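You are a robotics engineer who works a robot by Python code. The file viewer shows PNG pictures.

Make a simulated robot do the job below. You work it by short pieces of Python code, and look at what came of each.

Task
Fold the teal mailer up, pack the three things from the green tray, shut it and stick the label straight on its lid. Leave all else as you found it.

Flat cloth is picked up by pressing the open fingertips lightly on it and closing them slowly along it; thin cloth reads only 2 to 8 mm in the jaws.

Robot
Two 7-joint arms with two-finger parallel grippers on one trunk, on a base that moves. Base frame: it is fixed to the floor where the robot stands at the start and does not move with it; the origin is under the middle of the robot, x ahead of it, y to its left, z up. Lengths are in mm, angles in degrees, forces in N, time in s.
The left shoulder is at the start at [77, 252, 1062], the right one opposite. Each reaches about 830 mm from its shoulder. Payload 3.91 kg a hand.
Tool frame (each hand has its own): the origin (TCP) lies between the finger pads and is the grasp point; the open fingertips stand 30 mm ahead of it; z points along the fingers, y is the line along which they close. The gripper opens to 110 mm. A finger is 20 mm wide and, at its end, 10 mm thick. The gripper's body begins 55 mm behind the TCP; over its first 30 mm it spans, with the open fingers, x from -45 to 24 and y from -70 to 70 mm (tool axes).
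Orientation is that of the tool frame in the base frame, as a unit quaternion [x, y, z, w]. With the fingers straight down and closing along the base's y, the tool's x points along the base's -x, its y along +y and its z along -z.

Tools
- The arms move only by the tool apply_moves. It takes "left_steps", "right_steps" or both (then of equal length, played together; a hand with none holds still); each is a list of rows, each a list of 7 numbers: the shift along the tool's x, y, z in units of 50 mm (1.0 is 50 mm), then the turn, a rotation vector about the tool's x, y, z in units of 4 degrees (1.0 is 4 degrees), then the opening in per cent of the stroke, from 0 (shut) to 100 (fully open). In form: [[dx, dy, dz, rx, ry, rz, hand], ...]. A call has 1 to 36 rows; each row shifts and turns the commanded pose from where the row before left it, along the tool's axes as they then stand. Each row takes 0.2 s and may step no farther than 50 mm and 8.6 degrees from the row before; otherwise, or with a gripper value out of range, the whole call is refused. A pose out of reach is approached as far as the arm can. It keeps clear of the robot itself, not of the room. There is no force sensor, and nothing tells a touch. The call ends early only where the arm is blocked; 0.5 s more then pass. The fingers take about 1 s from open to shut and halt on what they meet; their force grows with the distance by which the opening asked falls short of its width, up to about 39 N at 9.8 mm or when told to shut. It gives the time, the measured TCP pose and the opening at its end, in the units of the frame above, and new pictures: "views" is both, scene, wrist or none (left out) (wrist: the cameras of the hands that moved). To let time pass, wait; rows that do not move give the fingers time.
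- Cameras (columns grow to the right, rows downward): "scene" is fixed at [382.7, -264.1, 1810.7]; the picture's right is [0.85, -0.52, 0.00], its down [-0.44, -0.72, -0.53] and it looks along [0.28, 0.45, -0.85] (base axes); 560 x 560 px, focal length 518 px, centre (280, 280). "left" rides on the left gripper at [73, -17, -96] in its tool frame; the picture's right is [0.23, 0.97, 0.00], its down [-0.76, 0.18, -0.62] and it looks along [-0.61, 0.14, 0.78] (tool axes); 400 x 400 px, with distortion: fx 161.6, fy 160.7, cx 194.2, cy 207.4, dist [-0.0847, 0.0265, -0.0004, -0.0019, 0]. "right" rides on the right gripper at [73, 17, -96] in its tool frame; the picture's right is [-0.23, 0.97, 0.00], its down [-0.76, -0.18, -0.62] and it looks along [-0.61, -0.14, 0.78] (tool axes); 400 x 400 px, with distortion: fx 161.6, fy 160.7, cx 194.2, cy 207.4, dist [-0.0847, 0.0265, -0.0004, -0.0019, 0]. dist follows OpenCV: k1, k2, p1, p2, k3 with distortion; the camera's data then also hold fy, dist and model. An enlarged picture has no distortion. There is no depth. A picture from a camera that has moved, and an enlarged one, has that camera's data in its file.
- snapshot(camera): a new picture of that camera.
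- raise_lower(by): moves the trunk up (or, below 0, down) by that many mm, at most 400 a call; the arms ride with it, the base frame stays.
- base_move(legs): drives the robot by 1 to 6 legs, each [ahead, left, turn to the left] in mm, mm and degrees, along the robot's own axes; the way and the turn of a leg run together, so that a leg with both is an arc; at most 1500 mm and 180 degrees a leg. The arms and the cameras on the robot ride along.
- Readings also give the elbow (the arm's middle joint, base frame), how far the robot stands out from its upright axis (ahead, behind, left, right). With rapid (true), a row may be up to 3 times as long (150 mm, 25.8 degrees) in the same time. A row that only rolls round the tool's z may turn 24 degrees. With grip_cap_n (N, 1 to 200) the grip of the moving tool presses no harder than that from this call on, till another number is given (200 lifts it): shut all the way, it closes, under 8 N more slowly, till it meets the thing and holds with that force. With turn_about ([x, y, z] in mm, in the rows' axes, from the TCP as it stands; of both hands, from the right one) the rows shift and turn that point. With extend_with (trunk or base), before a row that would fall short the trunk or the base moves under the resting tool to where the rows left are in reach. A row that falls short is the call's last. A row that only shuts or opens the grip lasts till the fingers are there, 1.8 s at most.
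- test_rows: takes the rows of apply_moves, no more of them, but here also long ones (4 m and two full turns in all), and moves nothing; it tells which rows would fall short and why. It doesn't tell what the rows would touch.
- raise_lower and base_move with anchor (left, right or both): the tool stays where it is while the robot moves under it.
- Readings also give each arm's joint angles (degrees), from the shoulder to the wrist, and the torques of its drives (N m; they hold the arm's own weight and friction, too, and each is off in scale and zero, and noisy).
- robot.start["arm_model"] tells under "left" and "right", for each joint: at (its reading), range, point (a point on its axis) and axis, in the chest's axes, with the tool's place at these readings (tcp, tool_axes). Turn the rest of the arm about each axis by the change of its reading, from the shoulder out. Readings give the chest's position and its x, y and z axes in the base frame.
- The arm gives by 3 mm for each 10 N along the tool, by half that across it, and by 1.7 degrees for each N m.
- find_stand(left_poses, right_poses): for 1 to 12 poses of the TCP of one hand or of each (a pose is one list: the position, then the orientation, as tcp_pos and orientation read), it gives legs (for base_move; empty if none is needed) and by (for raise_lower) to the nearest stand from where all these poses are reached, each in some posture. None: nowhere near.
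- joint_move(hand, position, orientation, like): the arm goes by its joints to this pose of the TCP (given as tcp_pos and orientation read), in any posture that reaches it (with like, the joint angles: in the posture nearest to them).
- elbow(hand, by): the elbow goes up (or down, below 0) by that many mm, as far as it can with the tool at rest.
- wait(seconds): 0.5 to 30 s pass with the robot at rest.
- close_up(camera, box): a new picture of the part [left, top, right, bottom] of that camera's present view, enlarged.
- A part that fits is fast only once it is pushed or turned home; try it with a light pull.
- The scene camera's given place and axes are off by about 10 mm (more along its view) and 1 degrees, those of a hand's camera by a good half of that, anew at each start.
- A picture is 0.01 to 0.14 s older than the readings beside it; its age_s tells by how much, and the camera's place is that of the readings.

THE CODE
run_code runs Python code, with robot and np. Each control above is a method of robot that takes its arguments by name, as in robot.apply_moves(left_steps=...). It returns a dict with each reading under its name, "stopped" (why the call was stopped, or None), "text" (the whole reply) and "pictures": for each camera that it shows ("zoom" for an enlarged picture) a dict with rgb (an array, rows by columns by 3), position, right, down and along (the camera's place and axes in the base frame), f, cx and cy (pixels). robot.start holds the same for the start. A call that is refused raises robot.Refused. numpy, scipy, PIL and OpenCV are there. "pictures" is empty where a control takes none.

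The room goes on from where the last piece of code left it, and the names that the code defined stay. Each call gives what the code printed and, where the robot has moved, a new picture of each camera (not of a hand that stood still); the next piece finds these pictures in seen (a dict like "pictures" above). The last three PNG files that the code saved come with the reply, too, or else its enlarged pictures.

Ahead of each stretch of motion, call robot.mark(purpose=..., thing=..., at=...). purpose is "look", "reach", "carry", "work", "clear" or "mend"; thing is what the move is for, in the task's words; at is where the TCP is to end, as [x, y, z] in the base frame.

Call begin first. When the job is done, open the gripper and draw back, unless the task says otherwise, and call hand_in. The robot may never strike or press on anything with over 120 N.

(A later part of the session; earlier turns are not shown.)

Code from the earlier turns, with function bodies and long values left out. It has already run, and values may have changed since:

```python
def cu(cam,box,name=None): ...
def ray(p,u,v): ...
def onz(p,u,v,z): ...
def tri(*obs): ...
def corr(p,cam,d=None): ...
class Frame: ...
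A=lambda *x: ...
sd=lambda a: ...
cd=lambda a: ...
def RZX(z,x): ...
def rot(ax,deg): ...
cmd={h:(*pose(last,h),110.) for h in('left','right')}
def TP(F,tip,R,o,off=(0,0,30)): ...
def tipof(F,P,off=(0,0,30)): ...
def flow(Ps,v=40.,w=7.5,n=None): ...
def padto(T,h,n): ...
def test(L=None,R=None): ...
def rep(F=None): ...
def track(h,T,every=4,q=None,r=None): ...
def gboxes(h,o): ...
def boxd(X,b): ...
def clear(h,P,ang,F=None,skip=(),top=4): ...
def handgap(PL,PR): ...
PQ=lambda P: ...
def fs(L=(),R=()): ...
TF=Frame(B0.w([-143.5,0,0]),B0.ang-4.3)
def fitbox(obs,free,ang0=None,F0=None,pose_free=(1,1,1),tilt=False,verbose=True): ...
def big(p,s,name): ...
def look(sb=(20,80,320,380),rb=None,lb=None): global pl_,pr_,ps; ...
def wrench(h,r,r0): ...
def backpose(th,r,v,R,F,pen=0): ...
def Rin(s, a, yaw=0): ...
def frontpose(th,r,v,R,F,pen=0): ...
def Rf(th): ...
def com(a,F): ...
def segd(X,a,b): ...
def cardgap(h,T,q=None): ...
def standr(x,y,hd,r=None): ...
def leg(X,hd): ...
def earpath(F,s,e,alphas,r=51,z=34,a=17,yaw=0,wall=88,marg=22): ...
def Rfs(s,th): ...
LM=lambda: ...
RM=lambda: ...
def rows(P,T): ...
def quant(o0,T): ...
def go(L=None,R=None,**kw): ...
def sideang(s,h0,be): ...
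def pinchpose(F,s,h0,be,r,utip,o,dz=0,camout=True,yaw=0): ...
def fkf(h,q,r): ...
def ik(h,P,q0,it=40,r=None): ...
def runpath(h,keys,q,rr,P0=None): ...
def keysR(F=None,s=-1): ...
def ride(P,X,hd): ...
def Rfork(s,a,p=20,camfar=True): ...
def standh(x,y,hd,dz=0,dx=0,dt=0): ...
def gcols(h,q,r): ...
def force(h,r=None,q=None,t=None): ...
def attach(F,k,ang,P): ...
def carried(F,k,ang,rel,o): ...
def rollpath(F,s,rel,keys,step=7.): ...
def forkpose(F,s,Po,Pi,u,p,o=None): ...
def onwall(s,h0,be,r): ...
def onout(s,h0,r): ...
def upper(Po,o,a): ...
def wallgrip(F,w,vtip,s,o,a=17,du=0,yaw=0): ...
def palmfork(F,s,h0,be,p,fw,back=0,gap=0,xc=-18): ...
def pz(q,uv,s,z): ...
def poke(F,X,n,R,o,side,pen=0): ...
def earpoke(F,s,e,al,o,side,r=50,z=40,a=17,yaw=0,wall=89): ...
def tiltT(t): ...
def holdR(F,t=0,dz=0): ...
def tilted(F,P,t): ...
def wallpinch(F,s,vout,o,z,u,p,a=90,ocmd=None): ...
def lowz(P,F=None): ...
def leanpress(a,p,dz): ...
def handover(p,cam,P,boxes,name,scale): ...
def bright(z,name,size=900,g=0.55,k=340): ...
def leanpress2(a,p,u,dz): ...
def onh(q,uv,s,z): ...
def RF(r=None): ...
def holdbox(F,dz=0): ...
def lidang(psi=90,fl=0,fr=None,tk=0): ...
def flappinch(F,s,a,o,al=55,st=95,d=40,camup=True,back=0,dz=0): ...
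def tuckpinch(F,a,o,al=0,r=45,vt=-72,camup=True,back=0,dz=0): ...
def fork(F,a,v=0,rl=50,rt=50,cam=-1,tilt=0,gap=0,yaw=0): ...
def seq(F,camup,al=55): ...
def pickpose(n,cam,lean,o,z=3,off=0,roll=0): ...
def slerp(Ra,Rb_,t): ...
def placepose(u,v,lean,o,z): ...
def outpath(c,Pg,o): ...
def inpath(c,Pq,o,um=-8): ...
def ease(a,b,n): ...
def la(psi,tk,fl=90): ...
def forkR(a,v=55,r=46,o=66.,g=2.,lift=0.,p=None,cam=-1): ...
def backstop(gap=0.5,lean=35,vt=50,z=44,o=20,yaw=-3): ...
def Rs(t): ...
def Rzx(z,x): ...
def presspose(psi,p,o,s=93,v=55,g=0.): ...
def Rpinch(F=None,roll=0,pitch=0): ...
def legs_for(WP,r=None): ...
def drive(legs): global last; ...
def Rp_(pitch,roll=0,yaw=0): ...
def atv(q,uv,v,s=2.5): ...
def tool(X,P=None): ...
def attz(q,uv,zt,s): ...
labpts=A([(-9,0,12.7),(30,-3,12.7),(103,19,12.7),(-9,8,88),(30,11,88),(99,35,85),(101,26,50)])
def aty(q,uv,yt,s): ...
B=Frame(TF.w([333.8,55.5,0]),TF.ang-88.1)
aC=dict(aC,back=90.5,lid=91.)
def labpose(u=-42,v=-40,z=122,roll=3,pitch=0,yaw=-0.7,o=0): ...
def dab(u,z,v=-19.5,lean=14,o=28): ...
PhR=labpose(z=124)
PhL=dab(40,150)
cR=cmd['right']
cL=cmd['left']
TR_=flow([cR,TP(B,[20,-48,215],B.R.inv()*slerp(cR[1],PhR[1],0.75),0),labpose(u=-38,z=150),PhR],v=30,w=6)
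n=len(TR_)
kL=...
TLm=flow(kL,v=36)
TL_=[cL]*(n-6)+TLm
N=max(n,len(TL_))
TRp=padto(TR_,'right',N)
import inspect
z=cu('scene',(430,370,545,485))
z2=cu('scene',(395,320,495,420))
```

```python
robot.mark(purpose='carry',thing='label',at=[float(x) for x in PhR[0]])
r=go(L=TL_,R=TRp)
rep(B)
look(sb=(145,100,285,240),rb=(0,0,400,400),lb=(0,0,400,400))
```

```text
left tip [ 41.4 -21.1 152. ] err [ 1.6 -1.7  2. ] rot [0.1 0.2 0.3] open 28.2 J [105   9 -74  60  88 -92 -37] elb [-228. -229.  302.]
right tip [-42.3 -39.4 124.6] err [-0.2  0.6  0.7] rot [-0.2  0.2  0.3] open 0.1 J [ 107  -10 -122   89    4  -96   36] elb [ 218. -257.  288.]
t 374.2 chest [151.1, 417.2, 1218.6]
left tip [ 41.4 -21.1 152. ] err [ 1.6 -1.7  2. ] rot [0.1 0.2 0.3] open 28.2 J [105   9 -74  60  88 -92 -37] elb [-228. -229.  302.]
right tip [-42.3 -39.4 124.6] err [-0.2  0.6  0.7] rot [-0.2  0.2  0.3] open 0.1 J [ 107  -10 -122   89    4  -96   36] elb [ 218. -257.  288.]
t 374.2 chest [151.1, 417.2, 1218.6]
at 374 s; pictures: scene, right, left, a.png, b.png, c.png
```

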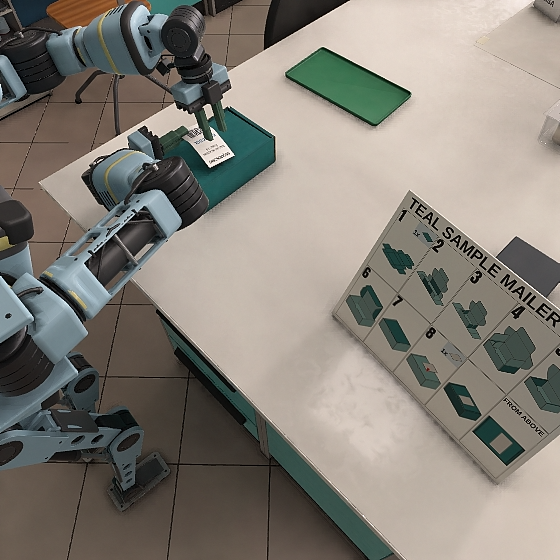

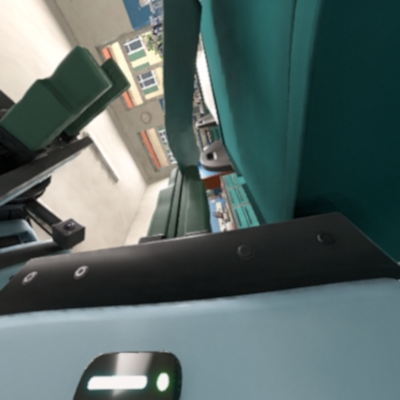

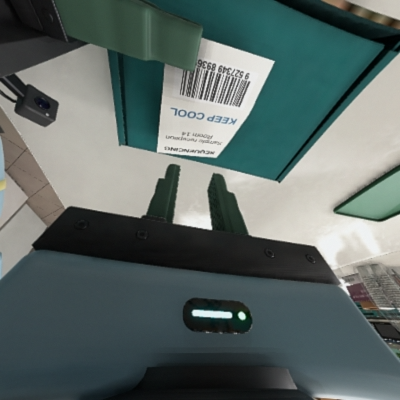

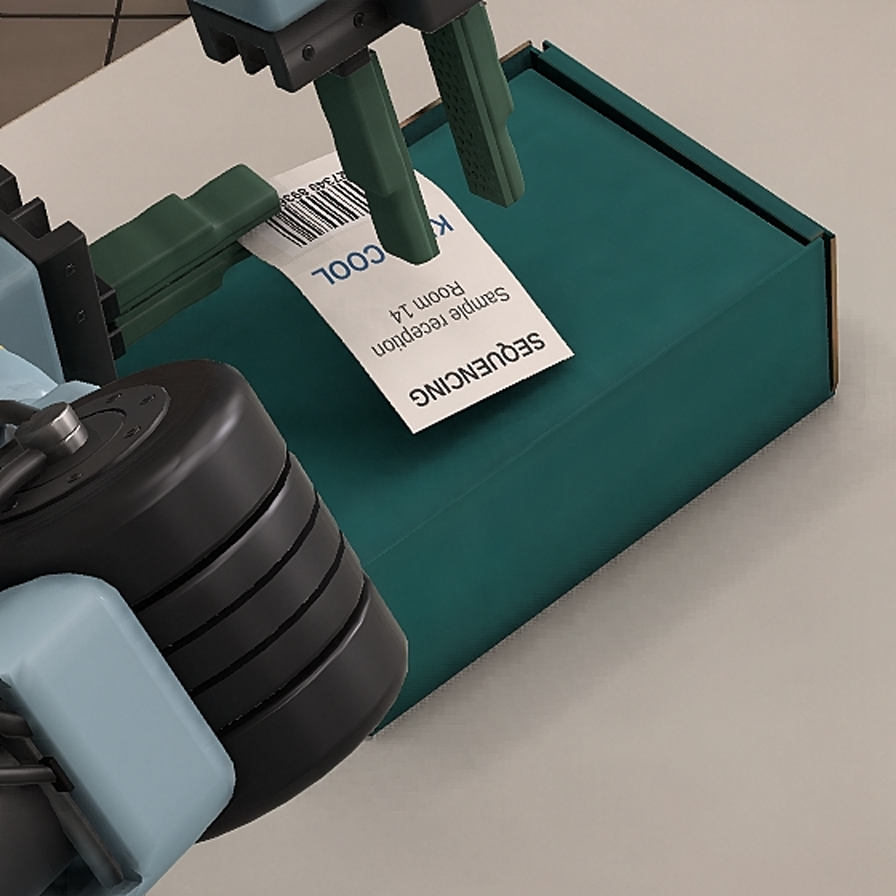

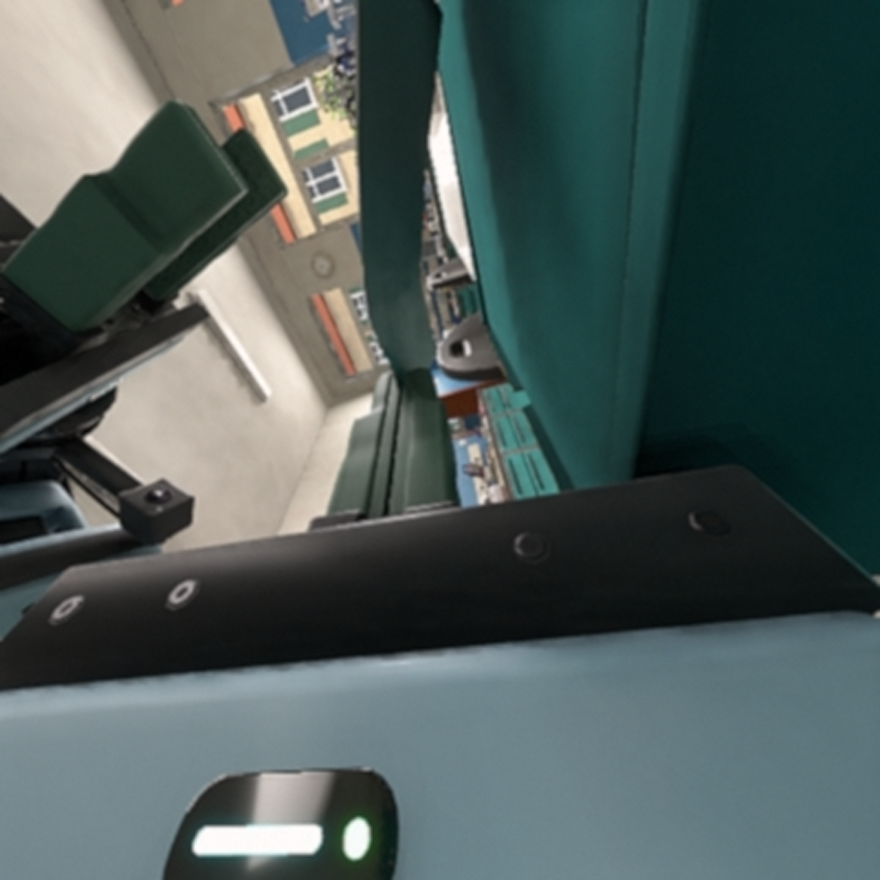

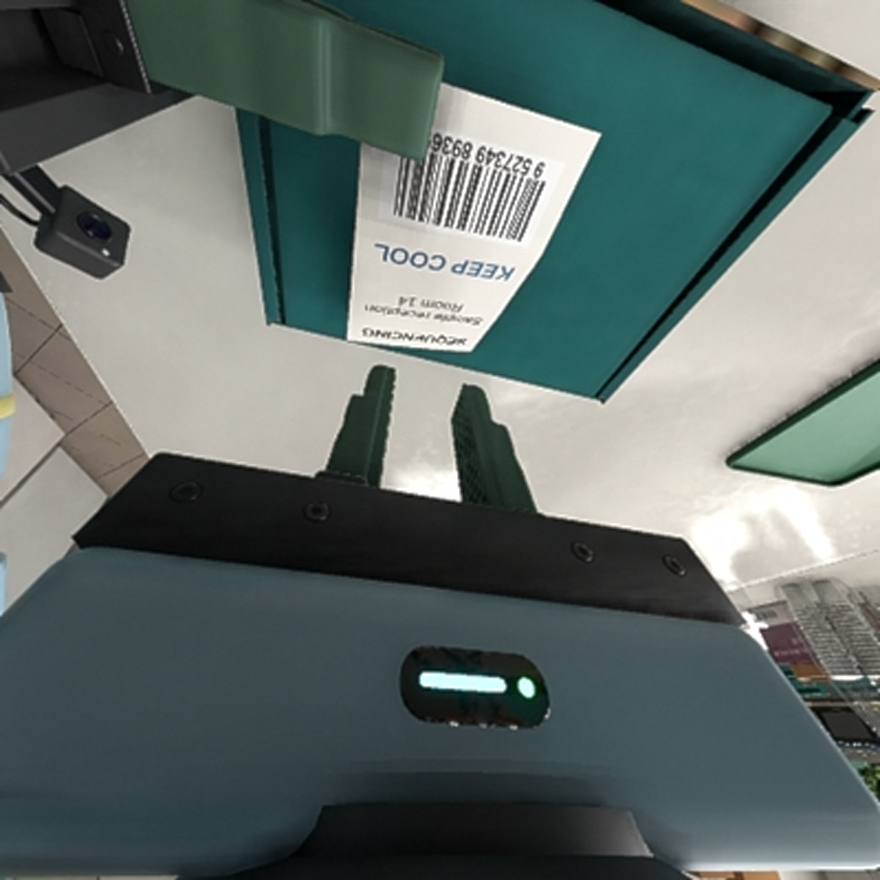

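```python
zs=cu('scene',(175,100,285,210)); big(zs,2,'a.png')
zl=cu('left',(100,0,300,200)); big(zl,1000/zl['rgb'].shape[1],'b.png')
print(zs['rgb'].shape,zl['rgb'].shape)
import inspect
print(labpts)
```

```text
(560, 560, 3) (400, 400, 3)
[[ -9.    0.   12.7]
 [ 30.   -3.   12.7]
 [103.   19.   12.7]
 [ -9.    8.   88. ]
 [ 30.   11.   88. ]
 [ 99.   35.   85. ]
 [101.   26.   50. ]]
at 374 s; pictures: a.png, b.png
```

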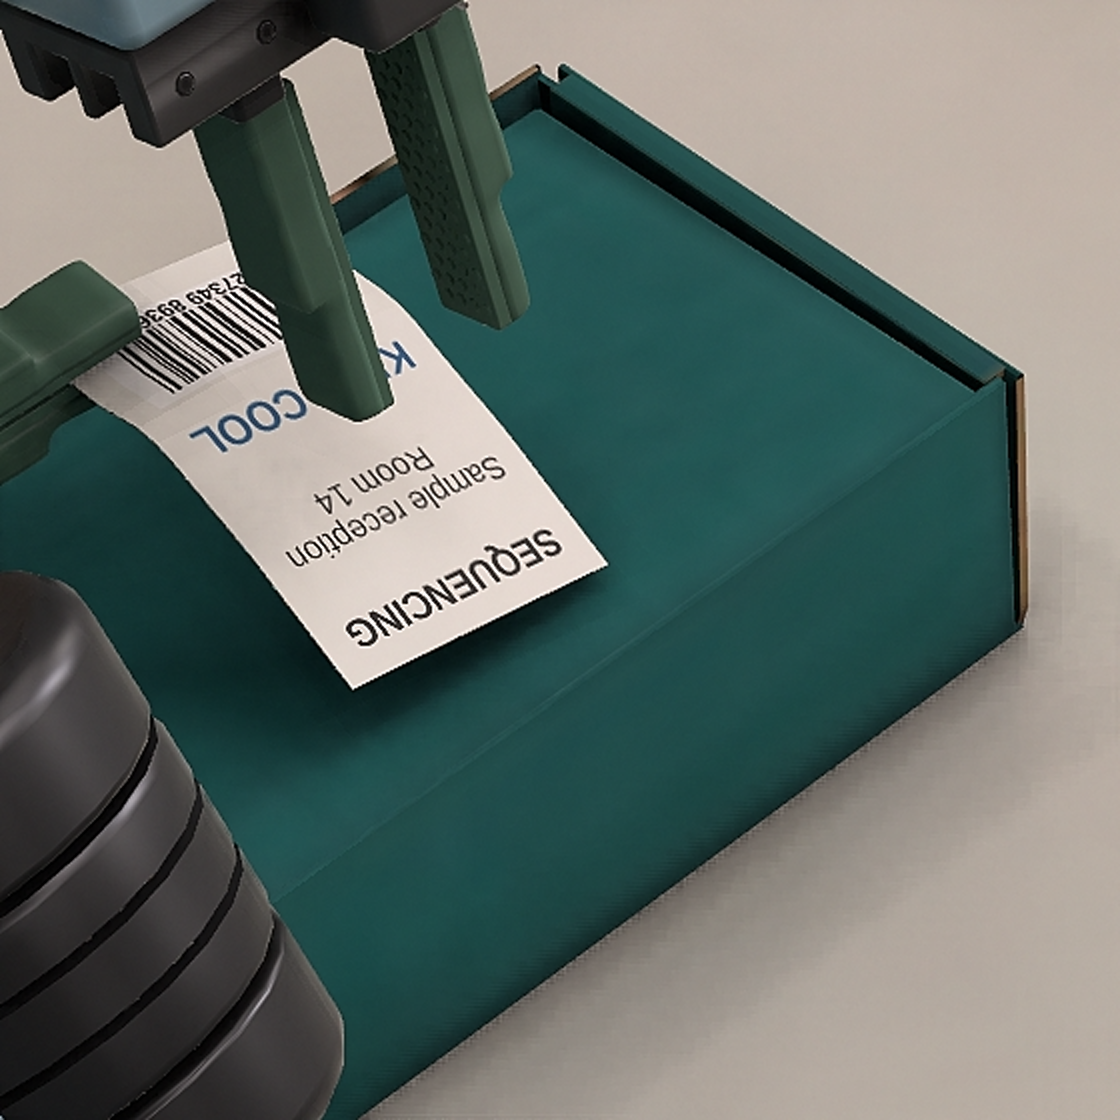

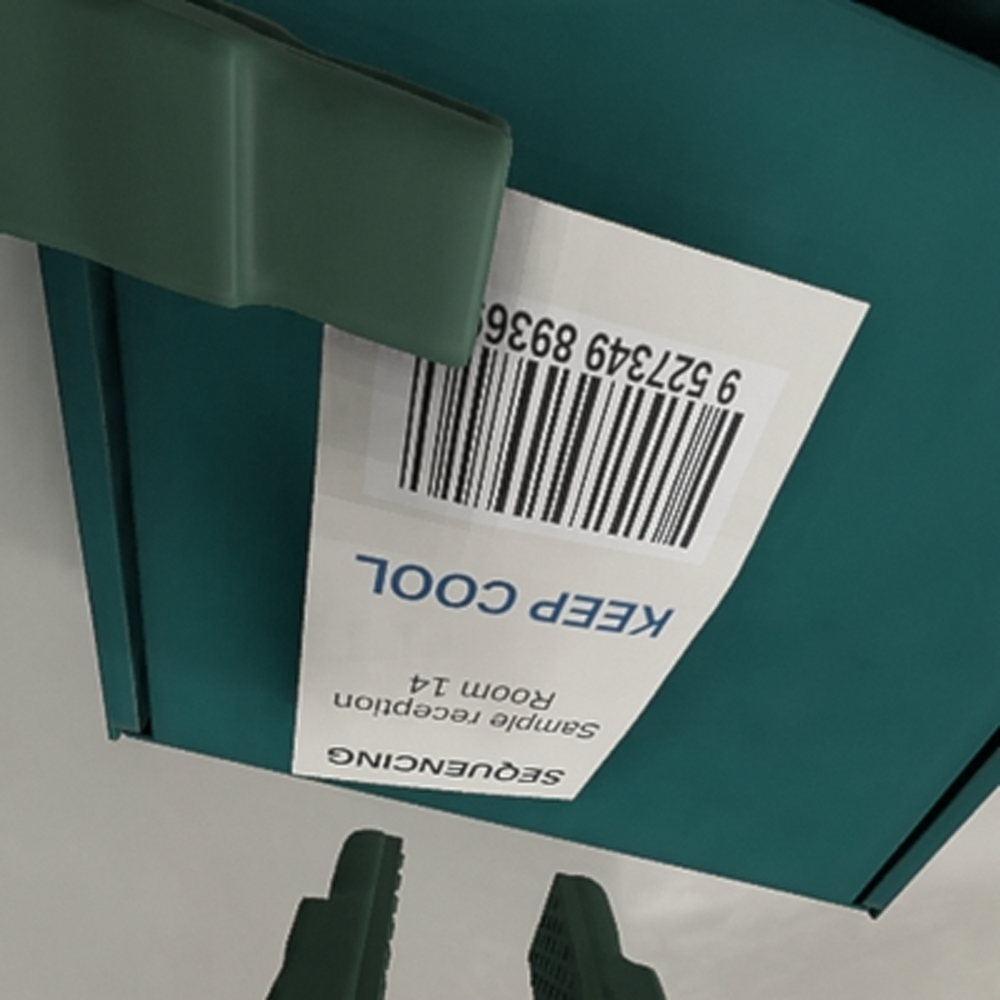

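```python
S=B.cam(corr(zs,'scene')); Lc=B.cam(corr(zl,'left'))
def t2(a,b): return tri((S,a[0]/2-.25,a[1]/2-.25),(Lc,b[0]/2.5-.3,b[1]/2.5-.3))
for n,a,b in [('farR',(353,689),(294,773)),('farL',(607,566),(573,800)),('bar',(171,393),(401,487)),('L of COOL',(191,433),(357,557)),('n of reception',(287,560),(334,696)),('boxcorner',(1022,373),(876,918)),('lidcorner',(978,388),(857,905))]:
    print(n,t2(a,b))
print('hingeR',onz(Lc,110/2.5,738/2.5,79),'hingeL',onz(Lc,876/2.5,918/2.5,79))
print('scene corners',onz(S,1022/2,373/2,79),onz(S,563/2,65/2,79), onz(S,270/2,900/2,77),onz(S,1000/2,388/2,77))
for zz in (112,115,118): print('nearL',onz(Lc,870/2.5,303/2.5,zz))
for zz in (120,122,124): print('near edge',onz(Lc,507/2.5,187/2.5,zz),onz(Lc,324/2.5,322/2.5,zz))
P=RM()
X=np.array([[-9,0,12.5],[-11,8.5,85],[99,18.5,8.4],[98,35,81]])
print([np.round(B.l(P[0]+P[1].apply(x)),1) for x in X])
```

```text
farR (array([ 58.22, -65.76,  96.54]), [0.4, 0.4])
farL (array([57.37,  7.75, 80.7 ]), [0.1, 0.1])
bar (array([-15.95, -48.45, 121.53]), [0.3, 0.3])
L of COOL (array([ -3.95, -53.66, 121.  ]), [0.7, 0.7])
n of reception (array([ 28.81, -56.74, 108.03]), [0.4, 0.4])
boxcorner (array([ 76.75, 118.84,  75.84]), [0.3, 0.3])
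lidcorner (array([ 73.02, 108.64,  76.25]), [0.2, 0.2])
hingeR [  73.26 -117.48   79.  ] hingeL [ 74.51 116.17  79.  ]
scene corners [ 79.34 116.65  79.  ] [-75.56 117.12  79.  ] [  75.87 -107.55   77.  ] [ 77.58 111.23  77.  ]
nearL [-50.95  11.45 112.  ]
nearL [-51.13  10.38 115.  ]
nearL [-51.32   9.3  118.  ]
near edge [-49.86 -41.05 120.  ] [-31.92 -62.21 120.  ]
near edge [-50.   -41.06 122.  ] [-32.32 -61.91 122.  ]
near edge [-50.15 -41.07 124.  ] [-32.72 -61.62 124.  ]
[array([-51.4, -56.9, 125.2]), array([-53.4,  15.6, 116.5]), array([ 55.3, -61.8, 100.7]), array([53.9, 10.7, 84. ])]
at 374 s; pictures: none, as the robot has not moved
```

```python
import cv2
g=cv2.cvtColor(zl['rgb'],cv2.COLOR_RGB2GRAY).astype(float)
from scipy.ndimage import map_coordinates
def edge(g,p0,p1,n=12,w=5):
    p0=A(p0,float) if False else np.array(p0,float); p1=np.array(p1,float)
    d=(p1-p0)/np.linalg.norm(p1-p0); nn=np.array([-d[1],d[0]]); out=[]
    for t in np.linspace(0,1,n):
        c=p0+(p1-p0)*t; s=np.linspace(-w,w,int(20*w+1))
        pr=map_coordinates(g,[c[1]+s*nn[1],c[0]+s*nn[0]],order=1)
        gr=np.abs(np.gradient(pr)); gr=np.maximum(gr-0.35*gr.max(),0)
        out.append(c+nn*(s*gr).sum()/gr.sum())
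    return np.array(out)
R_=zl['rgb'][:,:,0].astype(float)
er=edge(R_,A([323,335])/2.5,A([295,760])/2.5,22,4)
eb=edge(R_,A([520,191])/2.5,A([860,300])/2.5,18,4)
P=RM(); Lw=corr(zl,'left')
def ontool(px,y=0):
    o=np.array(Lw['position'],float); d=ray(Lw,px[0],px[1])
    if isinstance(d,tuple): d=d[1]
    ol=P[1].inv().apply(o-P[0]); dl=P[1].inv().apply(d)
    t=(y-ol[1])/dl[1]; return ol+t*dl
print(np.round([ontool(p) for p in er],1))
print(np.round([ontool(p) for p in eb],1))
print('cam in tool',P[1].inv().apply(np.array(Lw['position'])-P[0]))
eh=edge(R_,A([150,741])/2.5,A([280,772])/2.5,6,4); eh2=edge(R_,A([560,839])/2.5,A([840,905])/2.5,10,4)
H=np.array([onz(Lc,p[0],p[1],77) for p in np.vstack([eh,eh2])]); print(np.round(H,1)); print('hinge yaw',-np.degrees(np.polyfit(H[:,1],H[:,0],1)[0]))
print('tool x in B',B.R.inv().apply(P[1].apply([1,0,0])) if hasattr(B.R,'inv') else None)
```

```text
[[11.1  0.   7.8]
 [13.3  0.   7.8]
 [15.5  0.   7.8]
 [17.9  0.   7.8]
 [20.3  0.   7.8]
 [22.8  0.   7.8]
 [25.3  0.   7.9]
 [28.   0.   7.8]
 [30.8  0.   7.8]
 [33.7  0.   7.8]
 [36.8  0.   7.7]
 [39.9  0.   7.6]
 [43.2  0.   7.5]
 [46.7  0.   7.5]
 [50.2  0.   7.5]
 [54.   0.   7.4]
 [57.9  0.   7.3]
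 [62.   0.   7.3]
 [66.3  0.   7.3]
 [70.9  0.   7.2]
 [75.6  0.   7. ]
 [80.7  0.   6.9]]
[[-8.   0.  29.9]
 [-8.   0.  32.4]
 [-8.1  0.  34.9]
 [-8.2  0.  37.4]
 [-8.3  0.  39.9]
 [-8.4  0.  42.5]
 [-8.5  0.  45.1]
 [-8.6  0.  47.7]
 [-8.7  0.  50.3]
 [-8.8  0.  52.9]
 [-8.9  0.  55.6]
 [-9.   0.  58.3]
 [-9.1  0.  61. ]
 [-9.2  0.  63.7]
 [-9.3  0.  66.4]
 [-9.4  0.  69.2]
 [-9.6  0.  72. ]
 [-9.7  0.  74.8]]
cam in tool [ -25.3  -134.36   27.08]
[[  72.8 -107.7   77. ]
 [  72.8 -100.8   77. ]
 [  72.8  -93.9   77. ]
 [  72.8  -86.8   77. ]
 [  73.   -79.8   77. ]
 [  73.   -72.6   77. ]
 [  73.4    9.9   77. ]
 [  73.5   19.7   77. ]
 [  73.6   29.7   77. ]
 [  73.6   39.7   77. ]
 [  73.7   50.    77. ]
 [  73.7   60.4   77. ]
 [  73.6   70.9   77. ]
 [  73.8   81.6   77. ]
 [  73.9   92.5   77. ]
 [  73.8  103.4   77. ]]
hinge yaw -0.30857950505811843
tool x in B [ 1.   -0.01 -0.06]
at 374 s; pictures: none, as the robot has not moved
```

```python
PlR=labpose(u=-43.5,v=-39.5,z=102.5,roll=4,yaw=-0.8)
PlL=dab(41,95,v=-22)
PpL=dab(41,73,v=-22)
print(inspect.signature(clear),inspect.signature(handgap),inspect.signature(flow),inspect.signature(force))
print('gap',handgap(PlL,PlR),handgap(PpL,PlR))
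print('clearR',clear('right',PlR,aC),'now',clear('right',RM(),aC))
print('clearL',clear('left',PlL,aC))
tl=flow([cmd['left'],PlL],n=6); tr=flow([cmd['right'],PlR],n=6)
print(len(tl),len(tr)); print(test(L=tl,R=tr))
print(np.round(B.R.inv().apply(PlL[1].as_matrix().T),2))
print(force('left'),force('right'))
```

```text
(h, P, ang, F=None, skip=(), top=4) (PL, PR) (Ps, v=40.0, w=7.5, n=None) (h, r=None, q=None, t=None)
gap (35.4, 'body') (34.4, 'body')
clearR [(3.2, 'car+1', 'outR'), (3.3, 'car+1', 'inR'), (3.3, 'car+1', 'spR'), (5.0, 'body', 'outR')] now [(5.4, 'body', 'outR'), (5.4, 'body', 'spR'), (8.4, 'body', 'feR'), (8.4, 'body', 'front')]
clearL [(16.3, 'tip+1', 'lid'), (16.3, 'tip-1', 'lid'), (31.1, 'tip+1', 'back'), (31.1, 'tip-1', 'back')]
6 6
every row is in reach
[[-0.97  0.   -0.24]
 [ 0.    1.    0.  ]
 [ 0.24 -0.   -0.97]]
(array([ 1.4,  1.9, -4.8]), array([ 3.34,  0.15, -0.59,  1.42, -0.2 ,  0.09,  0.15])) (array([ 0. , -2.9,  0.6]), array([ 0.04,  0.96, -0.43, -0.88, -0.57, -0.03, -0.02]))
at 374 s; pictures: scene
```

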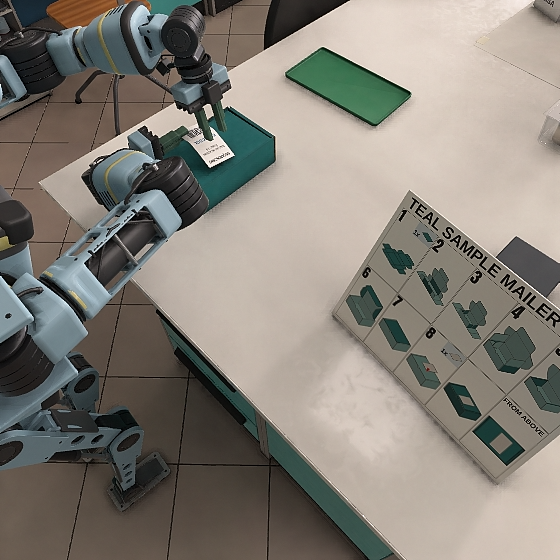

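```python
robot.mark(purpose='carry',thing='label',at=[float(x) for x in PlR[0]])
r=go(L=tl,R=tr)
print(force('left')[0],force('right')[0])
zs=cu('scene',(160,100,285,225)); big(zs,2,'a.png')
zl=cu('left',(60,0,340,280)); big(zl,2.5,'b.png')
zr=cu('right',(120,0,400,280)); bright(zr,'c.png',900)
```

```text
left tip [ 41.9 -21.5  95.7] err [1.  0.4 0.7] rot [0.1 0.2 0.3] open 28.2 J [100  10 -75  62  85 -87 -37] elb [-235. -230.  273.]
right tip [-45.2 -38.1 103.4] err [-1.6  1.4  0.9] rot [0.  0.1 0.3] open 0.1 J [ 102  -10 -121   86   -1  -96   35] elb [ 217. -262.  259.]
t 375.9 chest [151.0, 417.2, 1218.7]
[ 1.9  1.9 -5.2] [-0.3 -1.5 -0.4]
at 376 s; pictures: scene, right, left, a.png, b.png, c.png
```

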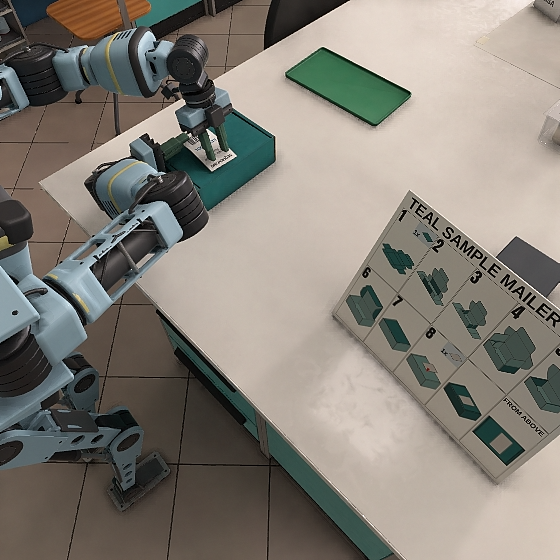

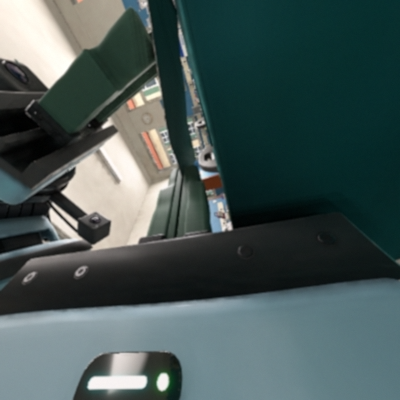

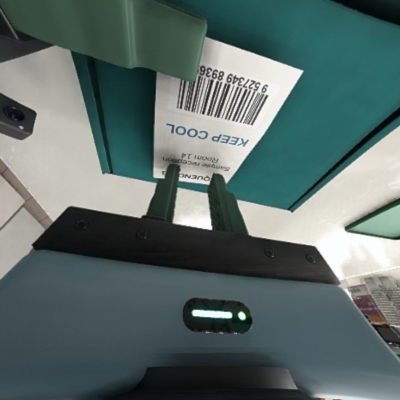

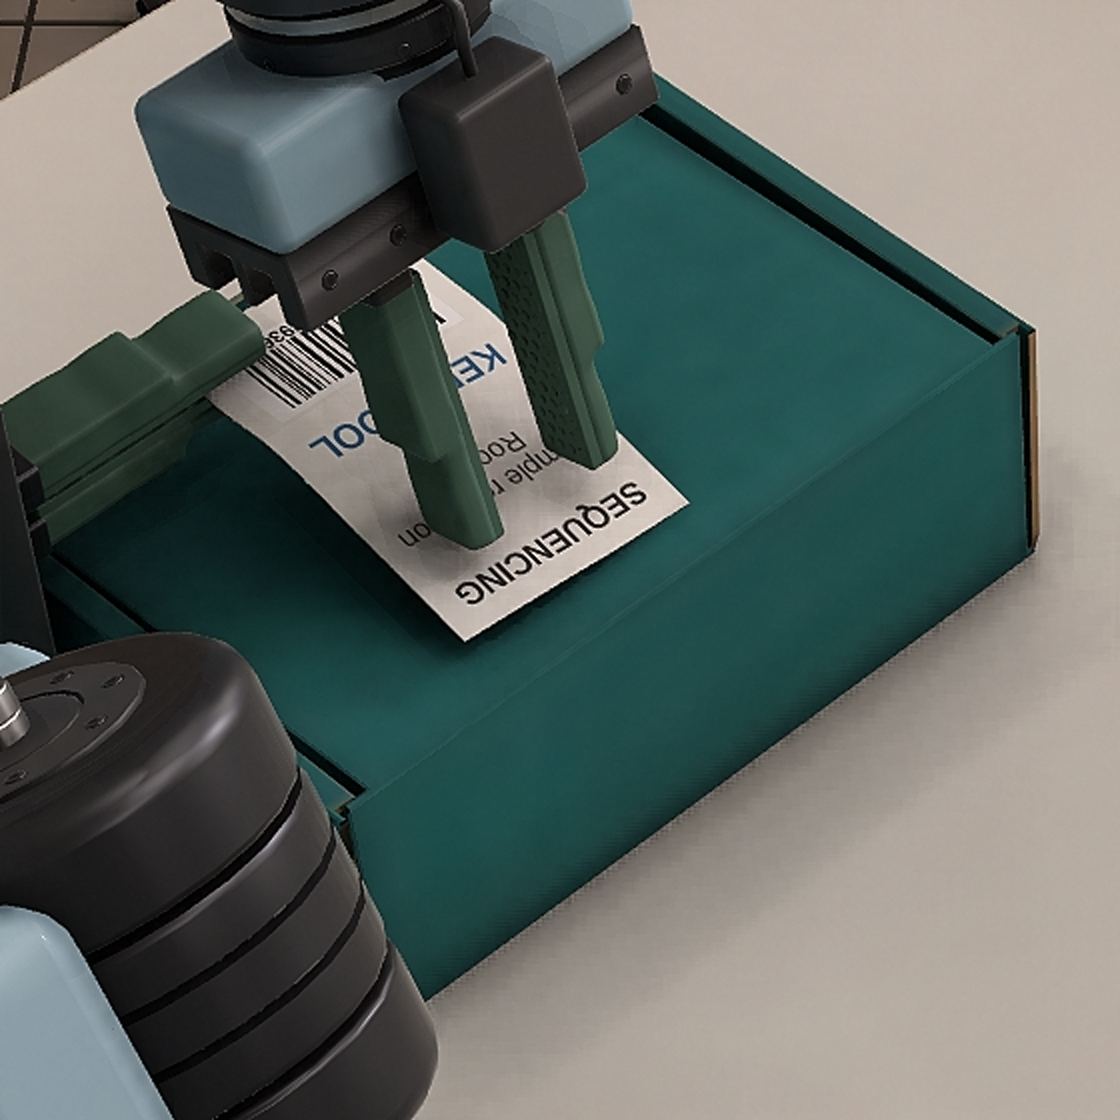

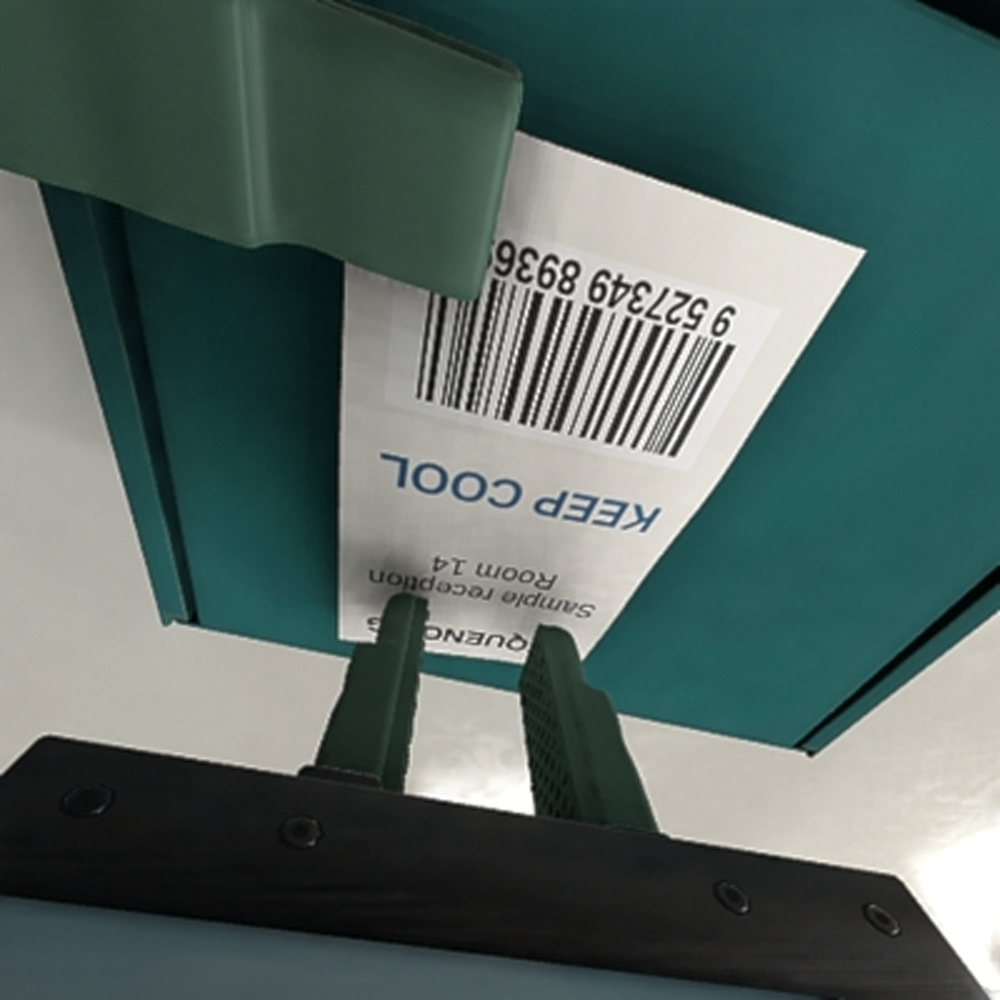

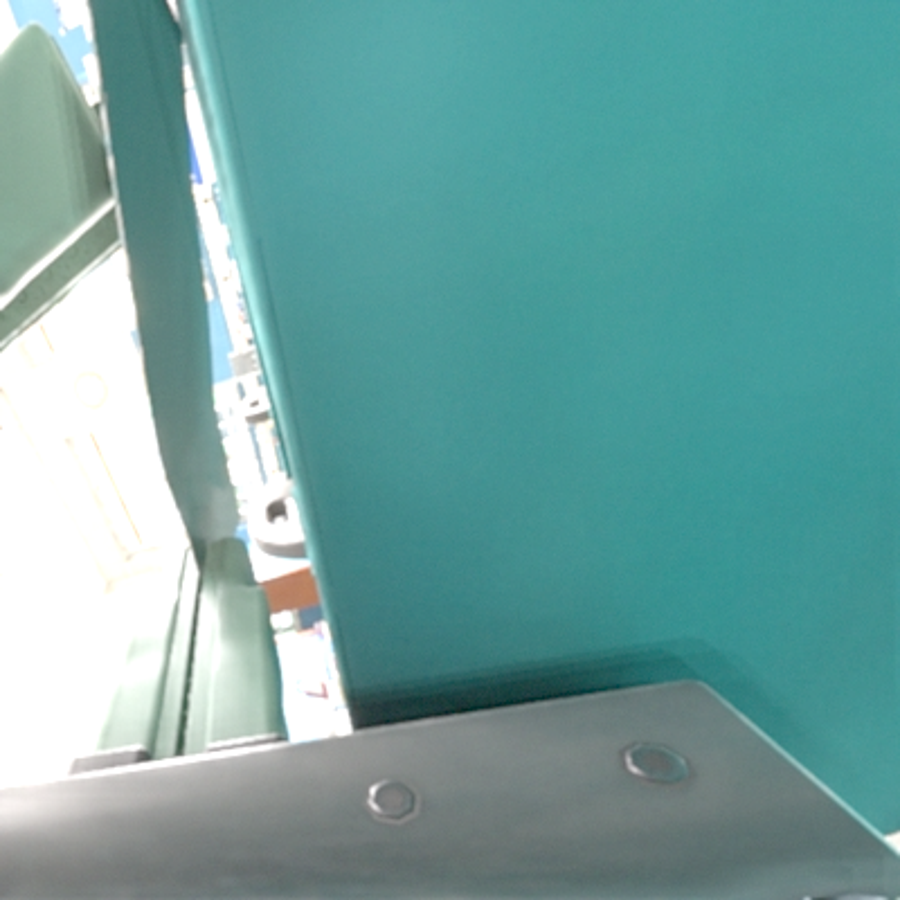

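```python
S=B.cam(corr(zs,'scene')); Lc=B.cam(corr(zl,'left'))
for n,a,b in [('farR',(466,641),(339,640)),('bar',(293,408),(417,398)),('L of COOL',(308,444),(380,455)),('K',(507,362),(662,505)),('boxcornerL',(1036,329),(812,757)),('boxcornerR',(343,826),(164,626))]:
    print(n,t2(a,b))
for zz in (77,78,80): print('farL',onz(S,689/2-.25,503/2-.25,zz))
R_=zl['rgb'][:,:,0].astype(float)
el=edge(R_,A([855,265])/2.5,A([600,640])/2.5,12,4); er=edge(R_,A([345,275])/2.5,A([339,630])/2.5,12,4)
print(np.round([onz(Lc,p[0],p[1],z) for p,z in zip(el,np.interp(np.arange(12),[0,6,11],[98,92,80]))],1))
print(np.round([onz(Lc,p[0],p[1],z) for p,z in zip(er,np.interp(np.arange(12),[0,5,11],[103,101,87]))],1))
```

```text
farR (array([ 60.4 , -63.12,  84.29]), [0.5, 0.5])
bar (array([-17.47, -48.95, 100.75]), [0.5, 0.5])
L of COOL (array([ -5.64, -54.38, 100.06]), [0.5, 0.5])
K (array([-3.95,  8.21, 86.17]), [0.8, 0.8])
boxcornerL (array([ 78.13, 118.29,  76.77]), [0.3, 0.3])
boxcornerR (array([  78.01, -119.67,   76.18]), [0.6, 0.6])
farL [59.29 12.59 77.  ]
farL [60.12 11.93 78.  ]
farL [61.77 10.6  80.  ]
[[-50.4  11.4  98. ]
 [-46.1  11.8  97. ]
 [-41.3  12.1  96. ]
 [-35.9  12.5  95. ]
 [-30.   12.8  94. ]
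 [-23.4  13.1  93. ]
 [-16.   13.4  92. ]
 [ -7.3  14.   89.6]
 [  2.5  13.5  87.2]
 [ 13.8  13.3  84.8]
 [ 27.   13.5  82.4]
 [ 42.   12.9  80. ]]
[[-32.  -62.1 103. ]
 [-28.  -62.2 102.6]
 [-23.5 -62.3 102.2]
 [-18.7 -62.3 101.8]
 [-13.5 -62.4 101.4]
 [ -7.7 -62.5 101. ]
 [ -0.3 -62.8  98.7]
 [  8.  -63.   96.3]
 [ 17.4 -63.2  94. ]
 [ 28.  -63.3  91.7]
 [ 40.  -63.4  89.3]
 [ 53.8 -63.5  87. ]]
at 376 s; pictures: none, as the robot has not moved
```

```python
PpL=dab(41,73,v=-24)
robot.mark(purpose='work',thing='label',at=[float(x) for x in PpL[0]])
f0=force('left')[0]
tl=flow([cmd['left'],dab(41,82,v=-24),PpL],n=5)
r=go(L=tl)
print(force('left')[0]-f0,force('right')[0])
zs=cu('scene',(160,100,285,225)); big(zs,2,'a.png')
zl=cu('left',(60,0,340,280)); big(zl,2.5,'b.png')
```

```text
left tip [ 41.4 -23.6  78.8] err [0.5 0.3 5.8] rot [0.1 0.2 0.3] open 28.1 J [ 98  10 -76  63  84 -86 -37] elb [-235. -233.  264.]
right tip [-43.6 -39.4 100.5] err [-0.1  0.1 -1.9] rot [-0.2  0.2  0.1] open 0.1 J [ 102  -10 -121   86   -1  -96   35] elb [ 220. -262.  258.]
t 377.2 chest [150.1, 416.3, 1218.2]
[-3.1  0.6 13.1] [ 2.2 -0.8 -2.8]
at 377 s; pictures: scene, left, a.png, b.png
```

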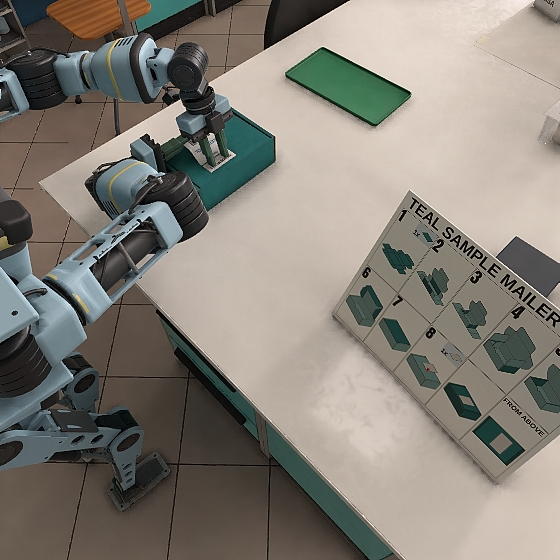

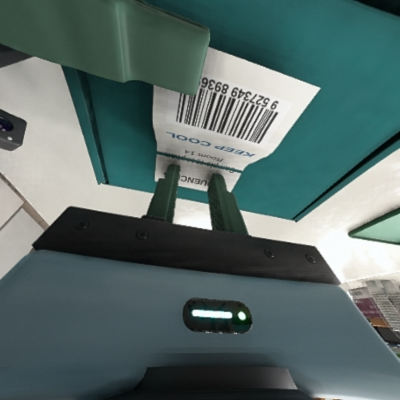

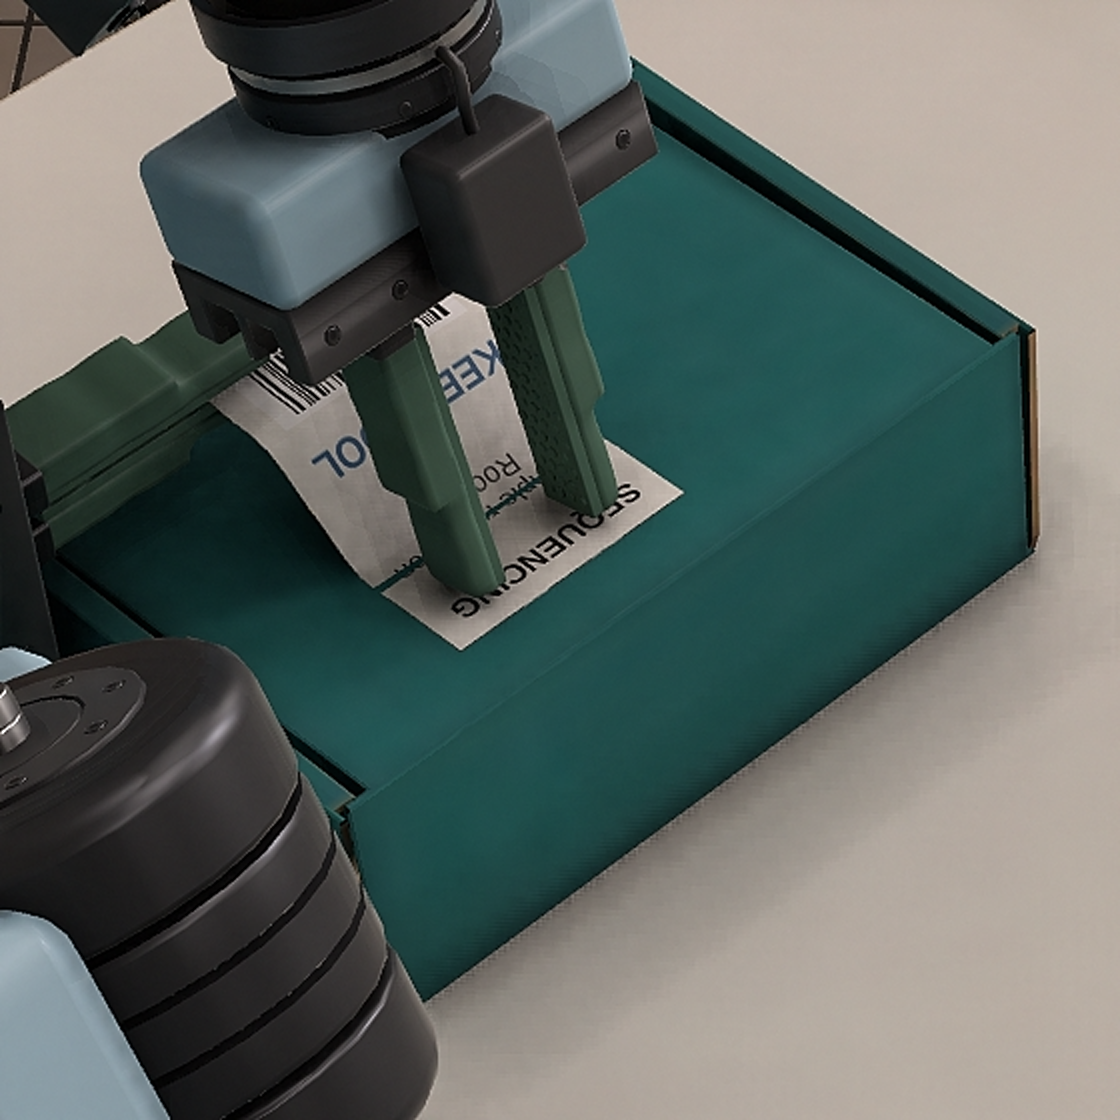

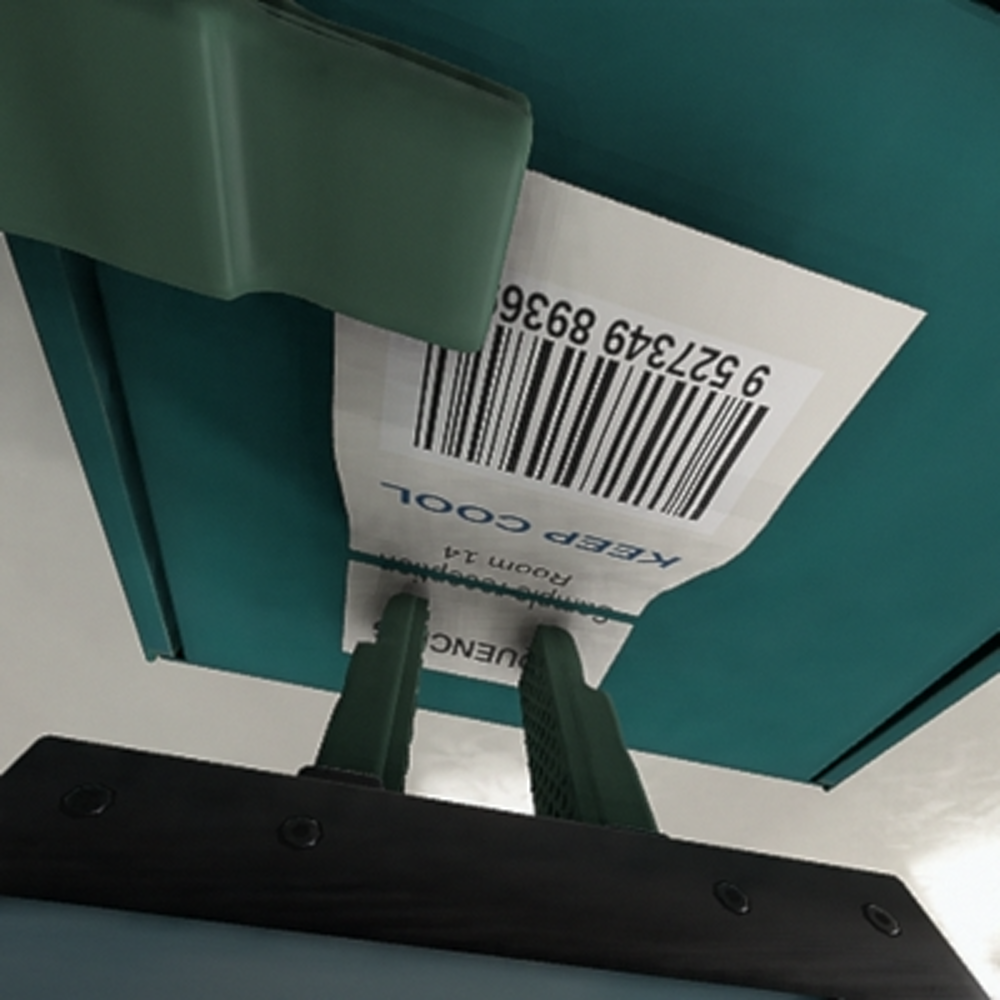

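```python
S=B.cam(corr(zs,'scene')); Lc=B.cam(corr(zl,'left'))
a=onz(S,460/2-.25,650/2-.25,76.8); b=onz(S,683/2-.25,492/2-.25,76.8); c=onz(S,381/2-.25,594/2-.25,76.6)
print(a,b,c,'yaw far edge',-np.degrees(np.arctan2(b[0]-a[0],b[1]-a[1])),'side',np.degrees(np.arctan2(a[1]-c[1],a[0]-c[0])))
h1=onz(S,343/2-.25,826/2-.25,76.5);h2=onz(S,1036/2-.25,329/2-.25,76.5); print(h1,h2,-np.degrees(np.arctan2(h2[0]-h1[0],h2[1]-h1[1])))
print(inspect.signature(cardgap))
Po=labpose(u=-43,v=-39.5,z=105.5,roll=4,yaw=-0.8,o=7)
W1=labpose(u=-43,v=-75,z=107,roll=4,yaw=-0.8,o=7)
for end in [(-43,-190,190),(0,-200,200),(40,-200,220),(80,-200,220)]:
    W2=labpose(u=-43,v=-110,z=125,roll=4,yaw=-0.8,o=14)
    W3=labpose(u=end[0],v=end[1],z=end[2],roll=4,yaw=-0.8,o=40)
    tr=[Po,Po]+flow([Po,W1,W2,W3],v=30)
    print(end,len(tr),test(R=tr))
    print([clear('right',p,aC)[0] for p in tr])
    print([handgap(cmd['left'],p) for p in tr])
```

```text
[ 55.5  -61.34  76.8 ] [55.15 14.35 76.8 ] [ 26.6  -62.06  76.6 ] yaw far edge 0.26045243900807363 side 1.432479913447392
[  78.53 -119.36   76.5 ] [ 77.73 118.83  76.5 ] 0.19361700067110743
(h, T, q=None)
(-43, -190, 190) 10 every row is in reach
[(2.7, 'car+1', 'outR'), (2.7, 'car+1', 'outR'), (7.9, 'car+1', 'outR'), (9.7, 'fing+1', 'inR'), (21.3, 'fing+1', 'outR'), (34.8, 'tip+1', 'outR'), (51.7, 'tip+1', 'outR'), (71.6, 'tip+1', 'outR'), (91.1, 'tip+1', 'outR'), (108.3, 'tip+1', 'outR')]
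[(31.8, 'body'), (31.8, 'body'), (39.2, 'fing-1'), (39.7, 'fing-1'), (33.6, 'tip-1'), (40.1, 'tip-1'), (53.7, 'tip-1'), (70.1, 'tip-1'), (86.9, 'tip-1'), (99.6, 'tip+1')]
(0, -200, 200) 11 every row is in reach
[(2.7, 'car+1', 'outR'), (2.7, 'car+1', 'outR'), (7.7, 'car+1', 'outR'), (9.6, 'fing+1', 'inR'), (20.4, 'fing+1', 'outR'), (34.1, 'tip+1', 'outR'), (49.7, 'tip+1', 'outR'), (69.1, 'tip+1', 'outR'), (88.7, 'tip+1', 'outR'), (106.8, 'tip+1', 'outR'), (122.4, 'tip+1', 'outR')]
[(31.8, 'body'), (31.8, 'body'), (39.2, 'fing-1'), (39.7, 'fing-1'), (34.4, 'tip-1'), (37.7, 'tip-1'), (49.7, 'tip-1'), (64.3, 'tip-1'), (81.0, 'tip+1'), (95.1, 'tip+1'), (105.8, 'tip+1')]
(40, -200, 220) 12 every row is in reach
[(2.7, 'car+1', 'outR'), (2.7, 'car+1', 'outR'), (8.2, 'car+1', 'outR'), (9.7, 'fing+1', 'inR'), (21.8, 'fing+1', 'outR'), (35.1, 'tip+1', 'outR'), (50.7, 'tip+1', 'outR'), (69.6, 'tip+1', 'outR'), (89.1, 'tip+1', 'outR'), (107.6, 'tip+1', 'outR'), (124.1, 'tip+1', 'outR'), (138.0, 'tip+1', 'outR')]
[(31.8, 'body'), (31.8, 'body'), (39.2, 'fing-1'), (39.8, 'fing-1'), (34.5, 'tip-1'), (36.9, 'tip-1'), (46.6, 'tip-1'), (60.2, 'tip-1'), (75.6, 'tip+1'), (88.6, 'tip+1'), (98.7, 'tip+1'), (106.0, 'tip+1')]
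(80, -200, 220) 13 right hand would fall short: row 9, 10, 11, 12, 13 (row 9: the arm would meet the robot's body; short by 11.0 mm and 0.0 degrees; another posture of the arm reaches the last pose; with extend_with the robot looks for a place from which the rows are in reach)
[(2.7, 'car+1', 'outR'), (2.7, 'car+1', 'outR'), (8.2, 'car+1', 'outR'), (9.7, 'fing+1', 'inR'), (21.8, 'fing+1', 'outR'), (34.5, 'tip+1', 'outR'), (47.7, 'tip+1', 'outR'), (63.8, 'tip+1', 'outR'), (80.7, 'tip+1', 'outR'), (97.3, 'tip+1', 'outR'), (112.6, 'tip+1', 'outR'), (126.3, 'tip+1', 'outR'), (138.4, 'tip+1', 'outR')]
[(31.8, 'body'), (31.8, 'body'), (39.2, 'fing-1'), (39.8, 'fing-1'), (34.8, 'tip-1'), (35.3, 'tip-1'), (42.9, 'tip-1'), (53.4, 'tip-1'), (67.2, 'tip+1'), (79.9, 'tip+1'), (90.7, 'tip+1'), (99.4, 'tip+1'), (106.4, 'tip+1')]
at 377 s; pictures: scene
```

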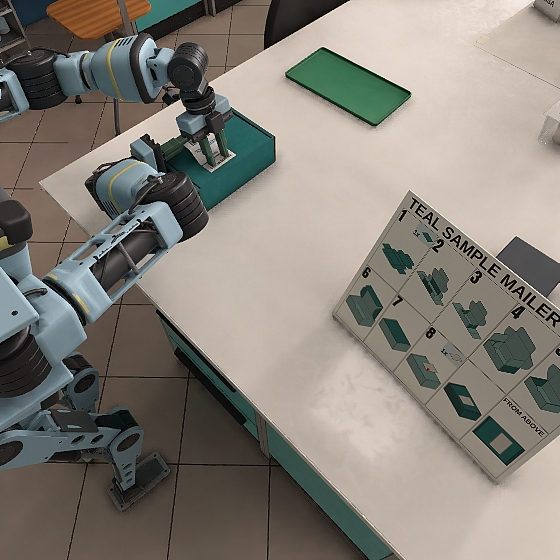

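```python
W1=labpose(u=-43,v=-80,z=107,roll=4,yaw=-0.8,o=7)
robot.mark(purpose='clear',thing='label',at=[float(x) for x in W1[0]])
tr=[Po,Po]+flow([Po,W1],n=4)
r=go(R=tr)
print(force('left')[0]-f0,force('right')[0])
zs=cu('scene',(160,100,285,225)); big(zs,2,'a.png')
zl=cu('left',(60,0,340,280)); big(zl,2.5,'b.png')
```

```text
left tip [ 41.7 -24.2  78.8] err [ 0.8 -0.3  5.8] rot [0.2 0.1 0.4] open 28.2 J [ 98  10 -75  63  84 -86 -37] elb [-235. -233.  264.]
right tip [-43.9 -80.1 108.4] err [-0.8 -0.1  1.4] rot [-0.1  0.2  0.2] open 8.0 J [ 101   -9 -120   94   -2 -104   34] elb [ 220. -262.  258.]
t 378.9 chest [149.7, 416.5, 1218.1]
[-2.   0.3 11.9] [-0.1 -1.1 -0.5]
at 379 s; pictures: scene, right, a.png, b.png
```

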